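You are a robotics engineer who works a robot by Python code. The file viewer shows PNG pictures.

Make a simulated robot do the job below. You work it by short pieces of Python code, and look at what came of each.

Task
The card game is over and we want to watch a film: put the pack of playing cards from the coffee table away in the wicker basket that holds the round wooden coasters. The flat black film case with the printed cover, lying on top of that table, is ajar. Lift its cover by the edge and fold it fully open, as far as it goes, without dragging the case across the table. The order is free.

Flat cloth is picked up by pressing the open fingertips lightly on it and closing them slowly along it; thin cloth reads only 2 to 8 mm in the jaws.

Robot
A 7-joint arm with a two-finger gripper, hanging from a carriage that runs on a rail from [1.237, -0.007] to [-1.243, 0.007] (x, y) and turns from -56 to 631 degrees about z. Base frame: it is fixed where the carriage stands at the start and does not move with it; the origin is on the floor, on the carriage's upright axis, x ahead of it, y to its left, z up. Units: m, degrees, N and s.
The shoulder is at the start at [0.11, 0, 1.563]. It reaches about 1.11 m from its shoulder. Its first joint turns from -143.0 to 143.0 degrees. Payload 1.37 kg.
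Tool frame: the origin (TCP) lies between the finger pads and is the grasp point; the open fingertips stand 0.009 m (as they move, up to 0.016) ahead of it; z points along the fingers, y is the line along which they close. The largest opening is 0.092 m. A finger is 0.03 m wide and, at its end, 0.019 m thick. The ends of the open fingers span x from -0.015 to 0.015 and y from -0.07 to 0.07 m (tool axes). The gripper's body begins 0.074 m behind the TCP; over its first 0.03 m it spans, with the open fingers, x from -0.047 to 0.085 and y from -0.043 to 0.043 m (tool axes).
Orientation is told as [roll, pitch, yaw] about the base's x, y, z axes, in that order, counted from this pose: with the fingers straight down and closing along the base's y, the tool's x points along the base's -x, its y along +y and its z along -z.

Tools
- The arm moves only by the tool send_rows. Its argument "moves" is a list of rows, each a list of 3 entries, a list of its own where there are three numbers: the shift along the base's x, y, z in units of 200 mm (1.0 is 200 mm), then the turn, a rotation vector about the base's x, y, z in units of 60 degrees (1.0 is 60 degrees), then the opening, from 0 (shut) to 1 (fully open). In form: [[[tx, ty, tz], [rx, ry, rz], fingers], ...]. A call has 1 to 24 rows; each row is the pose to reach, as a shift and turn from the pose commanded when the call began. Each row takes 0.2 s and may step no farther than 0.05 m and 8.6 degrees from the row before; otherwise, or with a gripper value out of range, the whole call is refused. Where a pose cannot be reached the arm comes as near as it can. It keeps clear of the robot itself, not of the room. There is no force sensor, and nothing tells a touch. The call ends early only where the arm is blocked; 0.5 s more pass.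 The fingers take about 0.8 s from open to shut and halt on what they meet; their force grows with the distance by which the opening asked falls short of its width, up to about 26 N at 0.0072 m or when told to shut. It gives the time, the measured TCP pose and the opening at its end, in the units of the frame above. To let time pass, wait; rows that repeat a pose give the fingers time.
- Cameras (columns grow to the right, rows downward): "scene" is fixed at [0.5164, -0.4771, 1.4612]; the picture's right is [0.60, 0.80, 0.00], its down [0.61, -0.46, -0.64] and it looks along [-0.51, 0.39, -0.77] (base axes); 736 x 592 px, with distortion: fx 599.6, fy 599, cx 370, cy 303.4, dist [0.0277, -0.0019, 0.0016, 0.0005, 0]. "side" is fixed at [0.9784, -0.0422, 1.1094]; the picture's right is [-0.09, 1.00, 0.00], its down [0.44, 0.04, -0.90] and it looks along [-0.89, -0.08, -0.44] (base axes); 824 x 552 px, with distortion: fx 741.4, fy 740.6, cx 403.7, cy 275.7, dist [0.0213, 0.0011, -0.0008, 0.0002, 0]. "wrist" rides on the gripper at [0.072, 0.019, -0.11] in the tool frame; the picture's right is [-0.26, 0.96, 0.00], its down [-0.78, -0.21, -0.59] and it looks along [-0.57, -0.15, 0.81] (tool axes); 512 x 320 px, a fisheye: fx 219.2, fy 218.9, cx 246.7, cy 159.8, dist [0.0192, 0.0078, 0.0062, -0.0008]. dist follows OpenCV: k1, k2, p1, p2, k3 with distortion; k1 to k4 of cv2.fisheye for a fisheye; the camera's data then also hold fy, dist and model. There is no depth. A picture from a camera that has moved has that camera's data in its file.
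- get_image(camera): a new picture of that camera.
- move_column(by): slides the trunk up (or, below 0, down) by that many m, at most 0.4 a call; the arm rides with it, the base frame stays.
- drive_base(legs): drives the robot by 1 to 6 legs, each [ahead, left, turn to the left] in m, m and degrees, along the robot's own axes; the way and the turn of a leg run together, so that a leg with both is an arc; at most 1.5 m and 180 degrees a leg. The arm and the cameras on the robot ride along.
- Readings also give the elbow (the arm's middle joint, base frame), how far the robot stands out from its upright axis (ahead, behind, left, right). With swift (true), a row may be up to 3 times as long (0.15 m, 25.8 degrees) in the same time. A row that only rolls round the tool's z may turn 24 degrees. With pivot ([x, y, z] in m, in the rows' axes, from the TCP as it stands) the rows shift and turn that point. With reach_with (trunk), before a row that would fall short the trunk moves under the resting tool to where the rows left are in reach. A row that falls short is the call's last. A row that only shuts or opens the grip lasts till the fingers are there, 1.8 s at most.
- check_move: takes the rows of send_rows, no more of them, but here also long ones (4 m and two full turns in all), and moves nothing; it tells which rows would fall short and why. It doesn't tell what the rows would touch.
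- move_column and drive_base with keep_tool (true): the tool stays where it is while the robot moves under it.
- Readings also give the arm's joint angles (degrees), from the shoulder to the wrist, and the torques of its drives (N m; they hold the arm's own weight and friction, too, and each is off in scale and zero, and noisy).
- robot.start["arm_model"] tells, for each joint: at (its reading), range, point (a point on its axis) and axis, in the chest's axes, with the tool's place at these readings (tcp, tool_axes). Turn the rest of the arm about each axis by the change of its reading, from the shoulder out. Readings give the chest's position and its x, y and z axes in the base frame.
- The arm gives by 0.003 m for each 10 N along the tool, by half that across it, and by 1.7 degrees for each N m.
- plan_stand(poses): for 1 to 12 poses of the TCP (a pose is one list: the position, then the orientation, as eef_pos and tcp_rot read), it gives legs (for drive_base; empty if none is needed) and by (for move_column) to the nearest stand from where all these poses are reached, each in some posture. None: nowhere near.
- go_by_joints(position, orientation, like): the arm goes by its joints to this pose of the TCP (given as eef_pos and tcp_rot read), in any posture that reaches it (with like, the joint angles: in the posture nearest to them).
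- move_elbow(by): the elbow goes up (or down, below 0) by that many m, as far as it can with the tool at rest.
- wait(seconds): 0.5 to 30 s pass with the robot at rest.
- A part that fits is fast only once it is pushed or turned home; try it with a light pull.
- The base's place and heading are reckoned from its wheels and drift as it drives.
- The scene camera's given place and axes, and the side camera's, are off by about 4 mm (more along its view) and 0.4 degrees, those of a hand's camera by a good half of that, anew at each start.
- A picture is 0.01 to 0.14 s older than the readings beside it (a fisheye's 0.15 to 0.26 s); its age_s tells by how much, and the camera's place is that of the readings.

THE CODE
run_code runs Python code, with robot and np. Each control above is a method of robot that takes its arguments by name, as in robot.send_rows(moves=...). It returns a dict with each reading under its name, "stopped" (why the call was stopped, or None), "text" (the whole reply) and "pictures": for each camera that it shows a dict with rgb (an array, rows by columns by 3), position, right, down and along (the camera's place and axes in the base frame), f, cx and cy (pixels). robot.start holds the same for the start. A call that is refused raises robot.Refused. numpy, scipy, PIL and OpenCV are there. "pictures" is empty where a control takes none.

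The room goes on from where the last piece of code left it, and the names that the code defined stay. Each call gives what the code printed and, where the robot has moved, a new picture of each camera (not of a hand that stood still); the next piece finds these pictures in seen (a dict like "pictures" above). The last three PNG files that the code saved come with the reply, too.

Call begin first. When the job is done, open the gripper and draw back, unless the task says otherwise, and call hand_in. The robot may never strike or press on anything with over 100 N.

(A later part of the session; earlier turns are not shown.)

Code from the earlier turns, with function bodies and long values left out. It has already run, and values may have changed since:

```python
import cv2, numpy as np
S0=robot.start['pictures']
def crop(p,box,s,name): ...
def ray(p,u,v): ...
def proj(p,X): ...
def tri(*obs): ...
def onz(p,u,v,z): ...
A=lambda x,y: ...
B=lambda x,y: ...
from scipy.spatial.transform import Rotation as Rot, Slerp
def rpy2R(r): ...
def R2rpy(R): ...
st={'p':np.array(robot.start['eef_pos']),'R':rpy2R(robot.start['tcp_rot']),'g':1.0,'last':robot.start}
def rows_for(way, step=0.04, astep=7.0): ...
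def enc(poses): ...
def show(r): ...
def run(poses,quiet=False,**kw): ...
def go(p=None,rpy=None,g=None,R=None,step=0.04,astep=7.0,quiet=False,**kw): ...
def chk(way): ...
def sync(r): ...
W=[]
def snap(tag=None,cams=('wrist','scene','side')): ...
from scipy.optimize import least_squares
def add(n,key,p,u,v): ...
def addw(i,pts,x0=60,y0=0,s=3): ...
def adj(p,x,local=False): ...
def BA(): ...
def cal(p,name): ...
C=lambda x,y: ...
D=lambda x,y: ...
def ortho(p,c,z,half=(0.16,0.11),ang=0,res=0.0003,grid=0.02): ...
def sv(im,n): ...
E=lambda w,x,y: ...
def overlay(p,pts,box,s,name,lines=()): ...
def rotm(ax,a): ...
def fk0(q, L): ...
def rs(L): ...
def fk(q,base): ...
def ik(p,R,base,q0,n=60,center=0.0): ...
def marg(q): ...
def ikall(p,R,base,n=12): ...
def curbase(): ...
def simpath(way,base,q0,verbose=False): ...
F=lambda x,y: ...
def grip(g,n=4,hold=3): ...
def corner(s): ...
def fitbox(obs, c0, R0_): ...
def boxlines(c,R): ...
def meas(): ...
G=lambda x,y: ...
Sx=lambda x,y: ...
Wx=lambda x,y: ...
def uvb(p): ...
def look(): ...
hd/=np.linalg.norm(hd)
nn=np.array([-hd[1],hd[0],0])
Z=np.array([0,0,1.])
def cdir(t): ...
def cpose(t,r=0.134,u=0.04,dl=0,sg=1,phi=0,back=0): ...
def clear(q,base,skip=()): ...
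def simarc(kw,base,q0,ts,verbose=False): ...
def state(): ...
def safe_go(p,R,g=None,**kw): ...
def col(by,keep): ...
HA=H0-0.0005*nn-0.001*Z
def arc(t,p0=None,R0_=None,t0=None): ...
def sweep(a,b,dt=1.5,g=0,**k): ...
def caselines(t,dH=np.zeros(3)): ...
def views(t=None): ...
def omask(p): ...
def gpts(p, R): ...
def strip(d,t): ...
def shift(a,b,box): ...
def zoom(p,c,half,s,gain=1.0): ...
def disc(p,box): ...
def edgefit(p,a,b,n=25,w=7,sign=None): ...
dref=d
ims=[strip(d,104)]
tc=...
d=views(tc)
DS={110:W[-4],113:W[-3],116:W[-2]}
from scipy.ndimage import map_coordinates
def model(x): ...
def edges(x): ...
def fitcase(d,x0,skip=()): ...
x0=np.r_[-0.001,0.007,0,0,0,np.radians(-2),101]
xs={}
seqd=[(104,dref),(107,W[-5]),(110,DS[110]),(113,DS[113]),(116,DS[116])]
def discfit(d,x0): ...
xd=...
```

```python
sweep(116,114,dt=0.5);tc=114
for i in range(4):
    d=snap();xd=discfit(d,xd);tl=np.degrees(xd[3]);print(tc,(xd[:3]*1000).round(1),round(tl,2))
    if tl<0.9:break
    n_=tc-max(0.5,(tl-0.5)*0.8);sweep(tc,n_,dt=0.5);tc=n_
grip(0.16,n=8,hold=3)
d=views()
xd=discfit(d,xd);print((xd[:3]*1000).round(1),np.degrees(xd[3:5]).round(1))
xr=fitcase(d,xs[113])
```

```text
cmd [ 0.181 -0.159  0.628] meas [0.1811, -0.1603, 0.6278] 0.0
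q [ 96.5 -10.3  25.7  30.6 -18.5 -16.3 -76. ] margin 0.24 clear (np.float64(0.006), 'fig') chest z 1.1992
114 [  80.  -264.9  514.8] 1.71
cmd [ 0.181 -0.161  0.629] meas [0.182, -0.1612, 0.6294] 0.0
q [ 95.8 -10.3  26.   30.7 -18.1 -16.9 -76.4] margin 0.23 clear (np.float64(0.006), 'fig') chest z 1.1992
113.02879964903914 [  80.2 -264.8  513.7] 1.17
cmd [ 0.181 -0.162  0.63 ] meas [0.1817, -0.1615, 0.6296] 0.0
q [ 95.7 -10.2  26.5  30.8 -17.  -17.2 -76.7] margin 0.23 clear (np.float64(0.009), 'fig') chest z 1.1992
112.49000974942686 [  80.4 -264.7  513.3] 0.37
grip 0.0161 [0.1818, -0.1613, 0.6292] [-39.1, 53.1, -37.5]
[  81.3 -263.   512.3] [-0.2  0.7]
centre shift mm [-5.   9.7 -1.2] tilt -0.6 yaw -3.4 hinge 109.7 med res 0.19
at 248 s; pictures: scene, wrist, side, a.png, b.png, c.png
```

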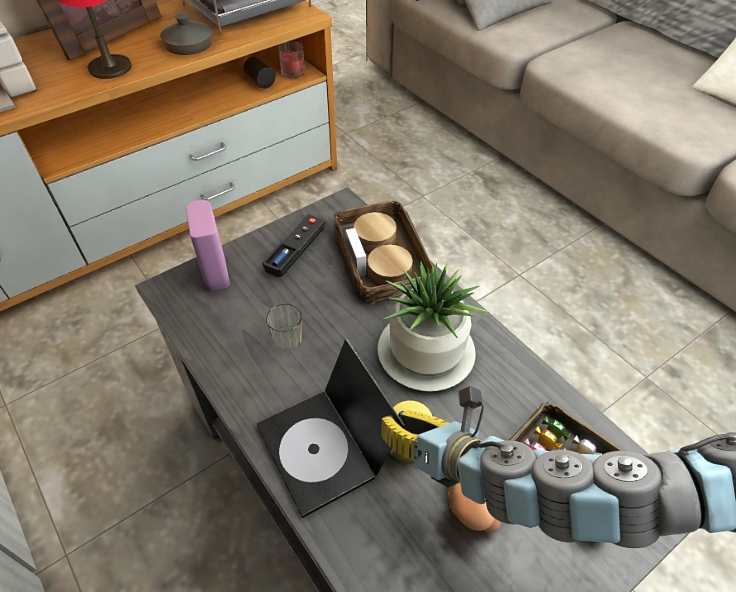

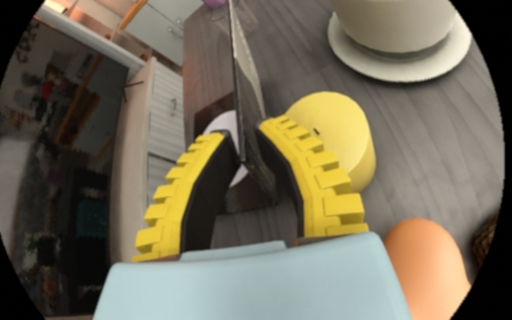

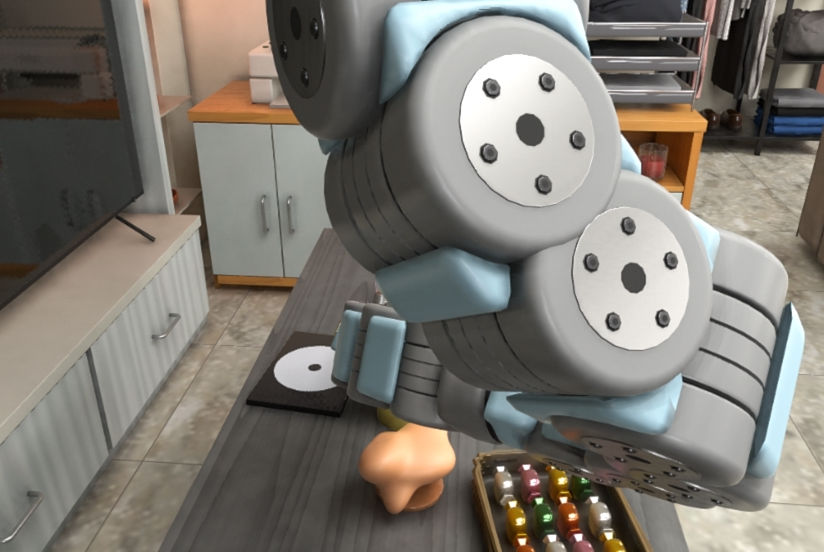

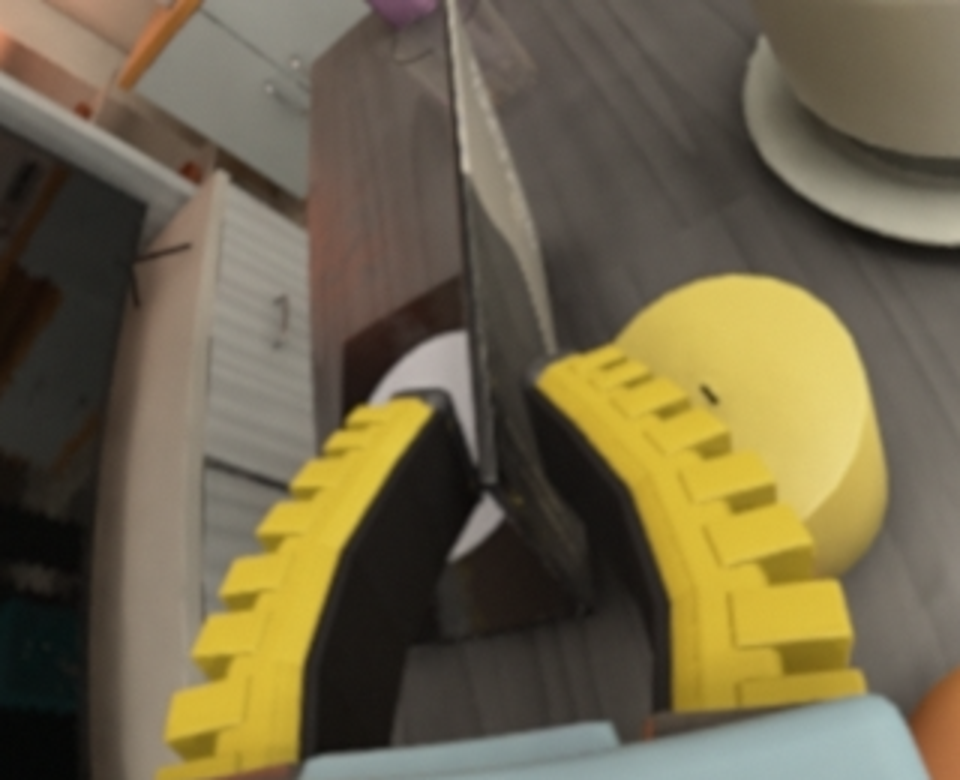

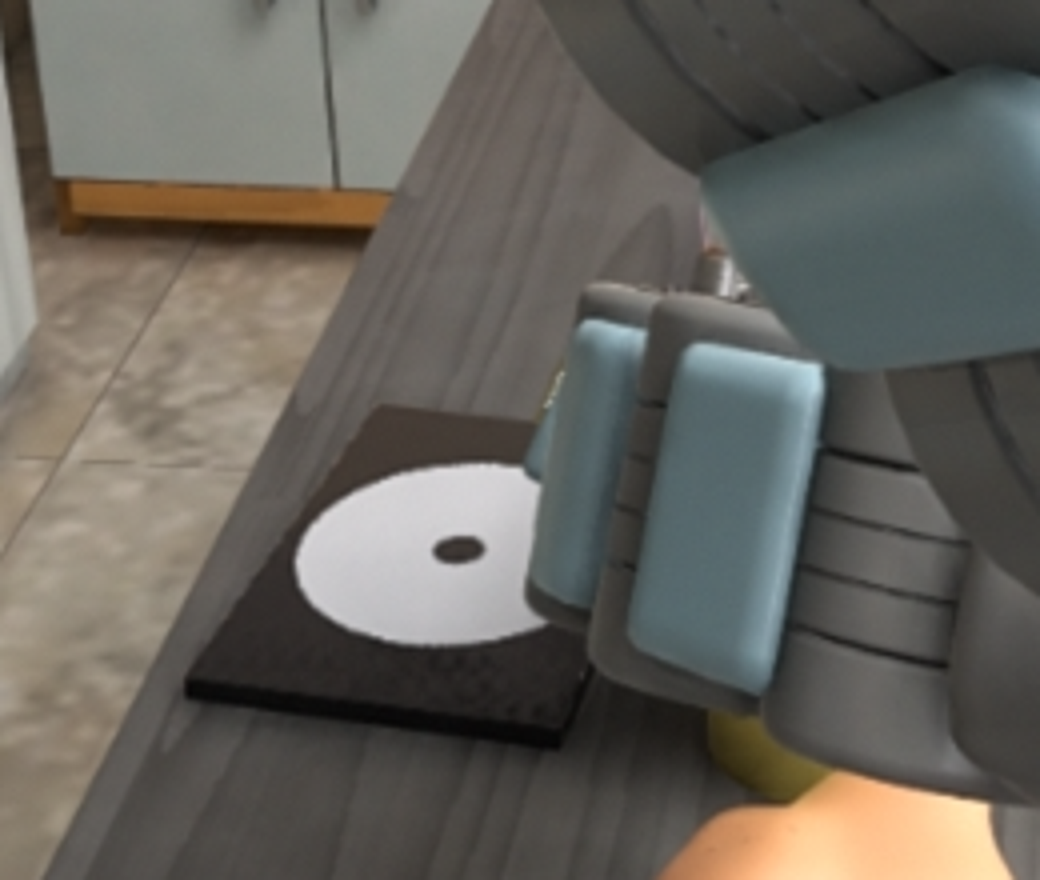

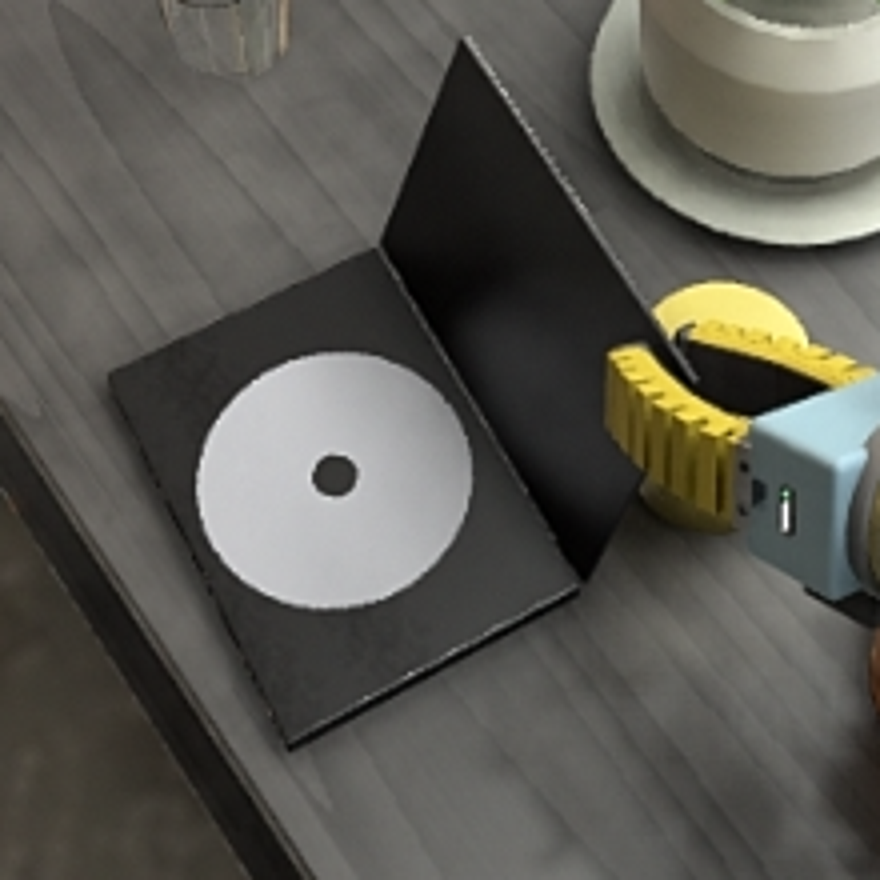

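```python
p1=st['p']+cdir(109.5)*0.04+hd*0.022
r=safe_go(p1,st['R'],step=0.006)
if r:
    d=snap();xr=fitcase(d,xr)
    overlay(d['wrist'],[],(120,20,400,260),3,'a.png')
```

```text
q [111.1 -10.9  29.9  34.2 -10.1 -17.4 -83.6] margin 0.1 clear (np.float64(0.037), 'fig') chest z 1.1979
centre shift mm [-5.   9.7 -1.2] tilt -0.6 yaw -3.4 hinge 109.7 med res 0.2
at 250 s; pictures: scene, wrist, side, a.png
```

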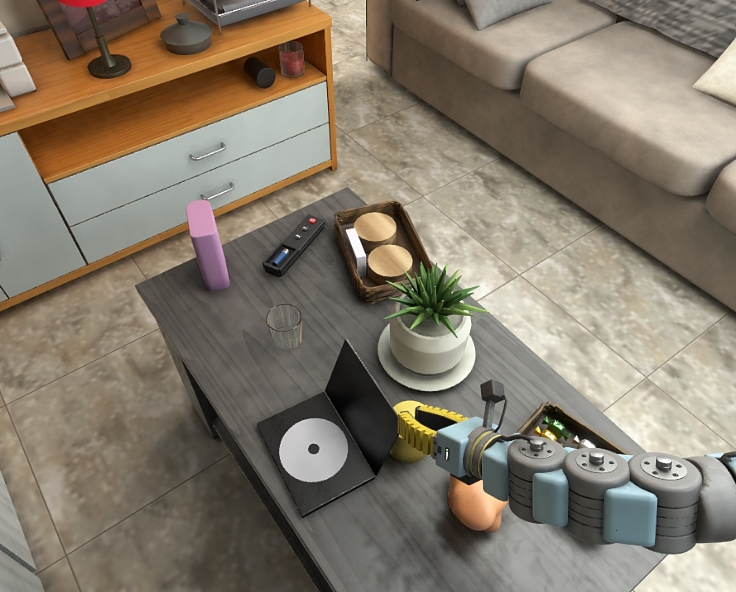

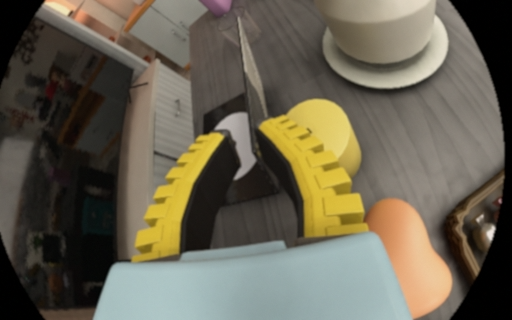

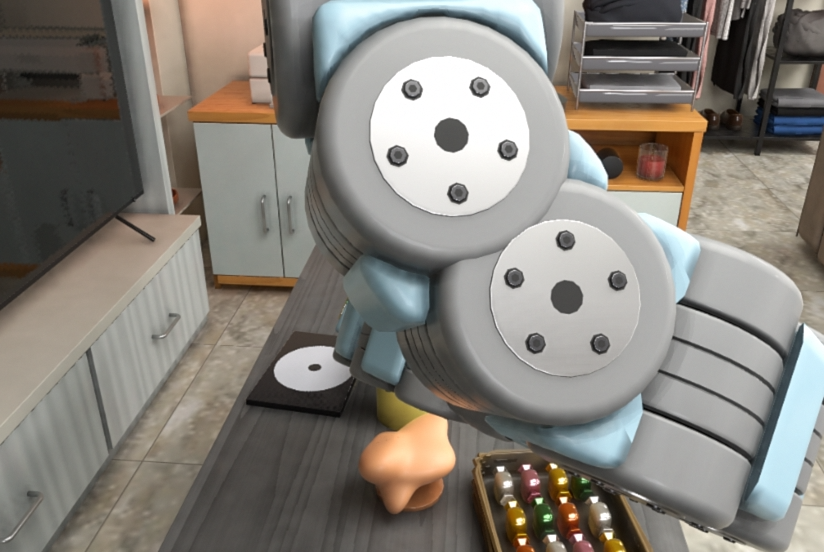

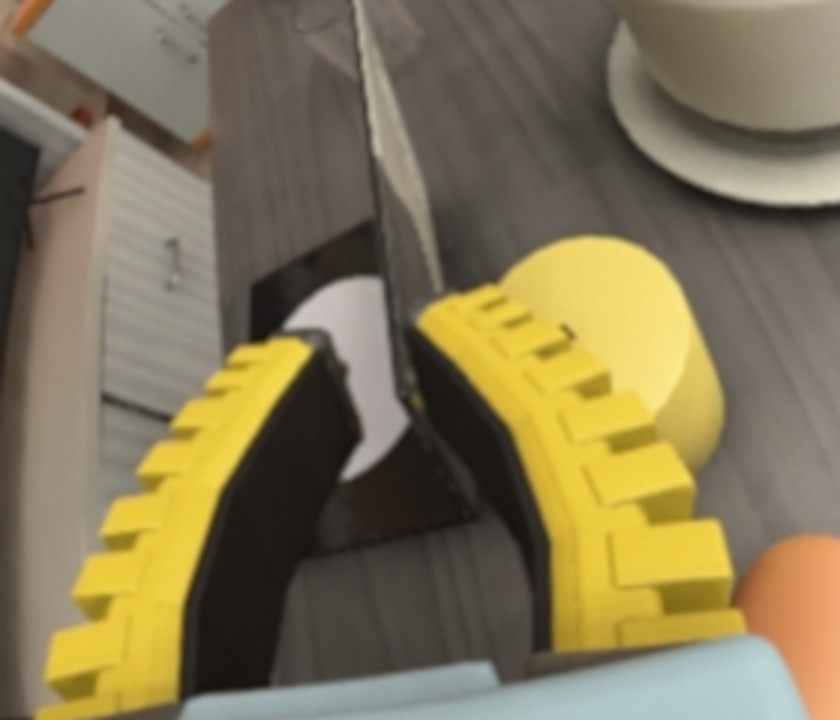

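```python
col(0.27,False)
r=safe_go([0.40,-0.33,0.86],rpy2R([0,35,-20]),g=1)
robot.wait(seconds=8)
d=snap();xr=fitcase(d,xr);xd=discfit(d,xd);print(xd)
print(robot.wait(seconds=0.5)['text'])
ref=W[4]
for n,b in dict(candle=(386,400,436,464),fig=(446,445,516,532),candy=(498,402,650,542),plant=(376,262,488,392),glass=(264,300,306,350),pink=(184,198,232,292),remote=(262,214,328,278),coasters=(368,210,416,286)).items():
    print(n,shift(ref['scene'],d['scene'],b))
crop(d['scene'],(170,180,520,540),3,'a.png');crop(d['side'],(220,200,640,520),2.6,'b.png')
```

```text
[0.2058, -0.1511, 0.9354] [-39.2, 53.2, -37.5]
q [110.3 -10.9  29.4  34.  -10.9 -17.3 -83.6] margin 0.11 clear (np.float64(0.229), 'plant') chest z 1.4711
q [ 43.7  -4.4  -1.9  32.4 -44.  -39.3 -97.1] margin -0.01 clear (np.float64(0.307), 'fig') chest z 1.4713
centre shift mm [-5.1  9.7 -1.3] tilt -0.6 yaw -3.4 hinge 109.7 med res 0.21
[ 0.081 -0.263  0.512 -0.002  0.013  0.059]
time_s: 265.8
eef_pos: [0.4015, -0.3303, 0.8603]
tcp_rot: [-0.1, 35.3, -19.7]
grip_width: 0.0922
joint angles: [43.8, -4.4, -1.8, 32.5, -43.9, -39.3, -97.1]
joint torques: [1.08, 8.52, 1.63, 3.81, -1.24, -0.06, 0.09]
elbow: [0.6168, -0.1676, 1.0225]
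trunk travel left (down, up): [-0.468, 0.113]
robot x, y, heading: [0.544, -0.0031, -51.9]
stands out: [0.349, 0.14, 0.131, 0.383]
chest position: [0.5444, -0.0032, 1.4714]
chest axes: [[0.6209, -0.7839, 0.0], [0.7839, 0.6209, 0.0], [0.0, 0.0, 1.0]]
candle [2.49  0.074]
fig [ 0.001 -0.174]
candy [-0.019 -0.014]
plant [0.026 0.009]
glass [-0.008 -0.001]
pink [ 0.151 -0.068]
remote [0.011 0.026]
coasters [ 0.006 -0.018]
at 266 s; pictures: scene, wrist, side, a.png, b.png
```

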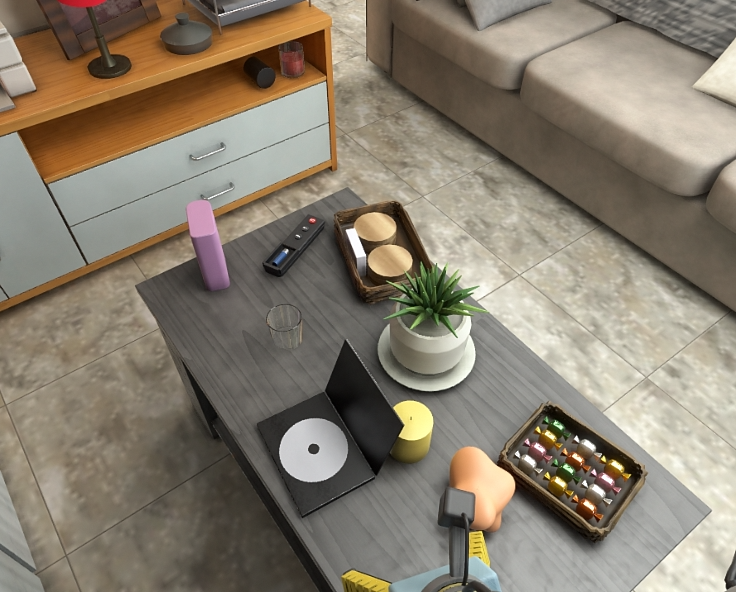

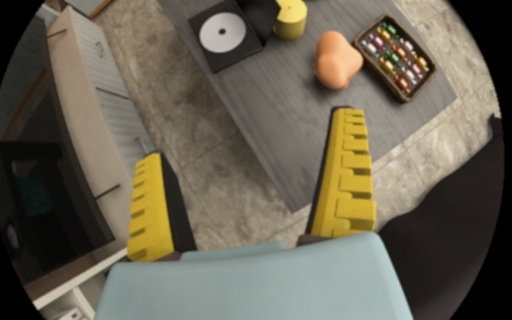

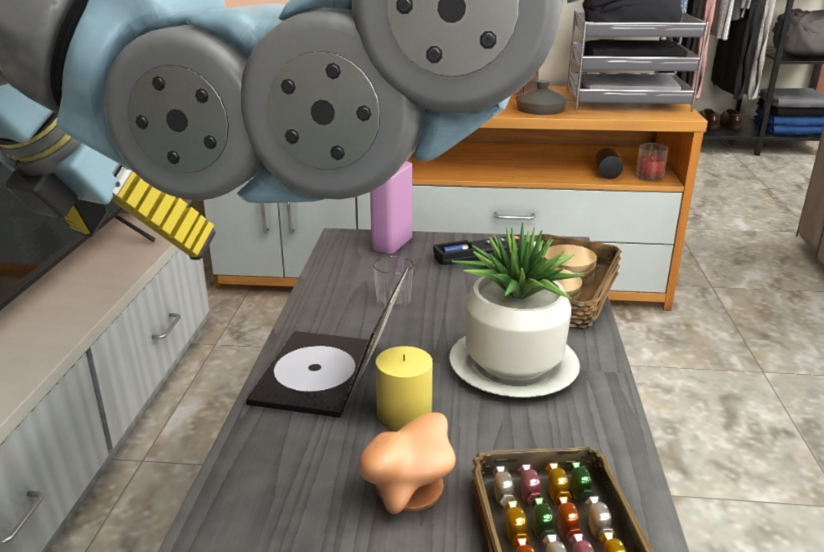

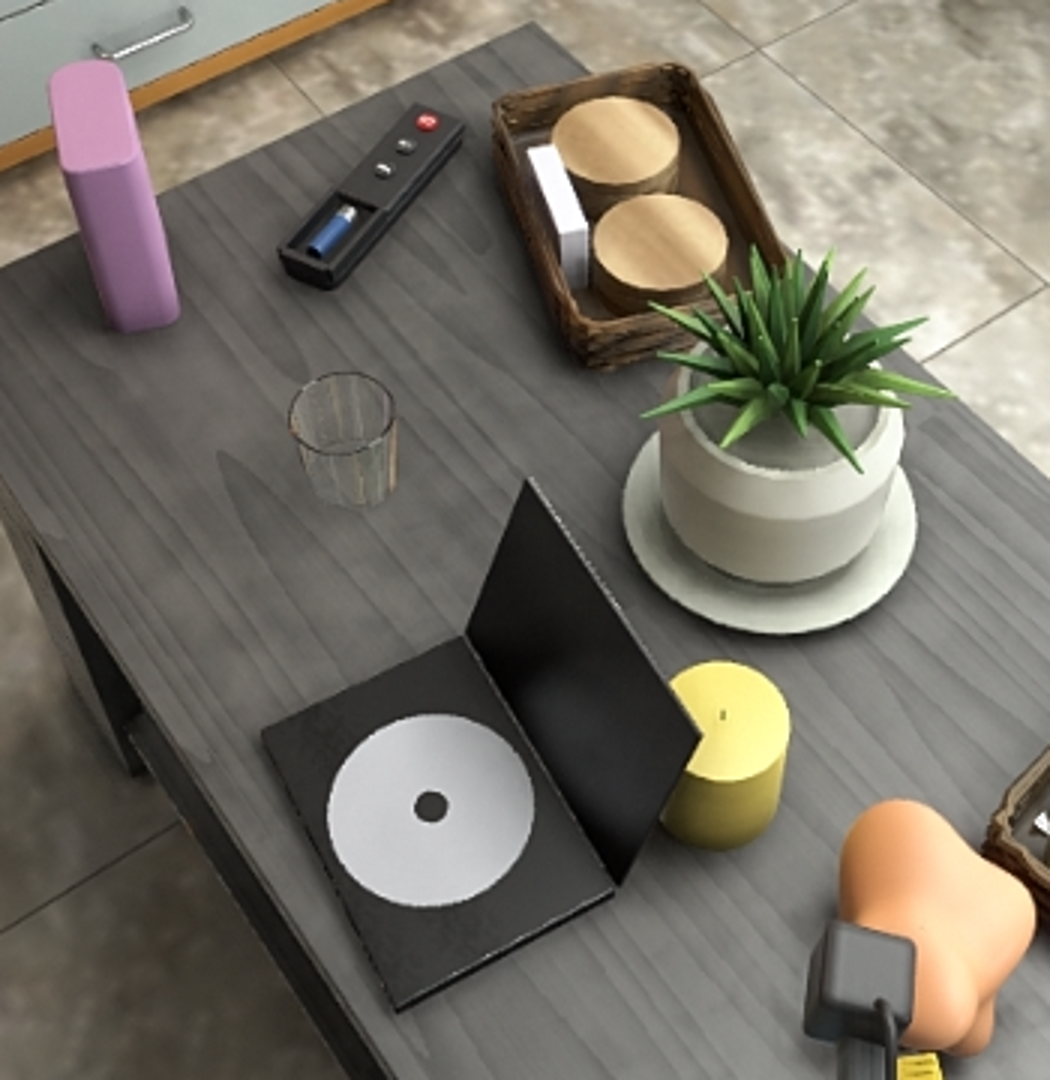

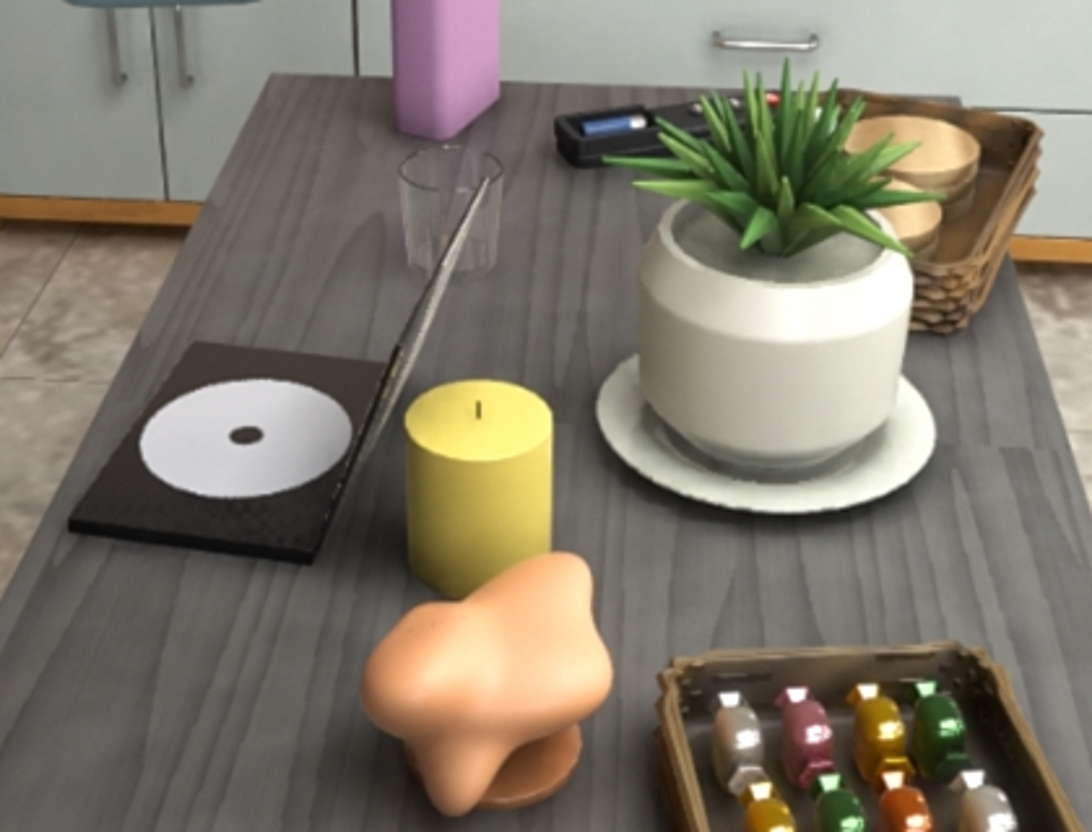

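```python
print('candle side',shift(S0['side'],d['side'],(380,344,438,412)),'candle scene, uncovered half',shift(ref['scene'],d['scene'],(408,398,438,464)))
```

```text
candle side [0.282 0.104] candle scene, uncovered half [ 0.054 -0.039]
at 266 s; pictures: none, as the robot has not moved
```

Request:
hand_in()

```text
Handed in.
```

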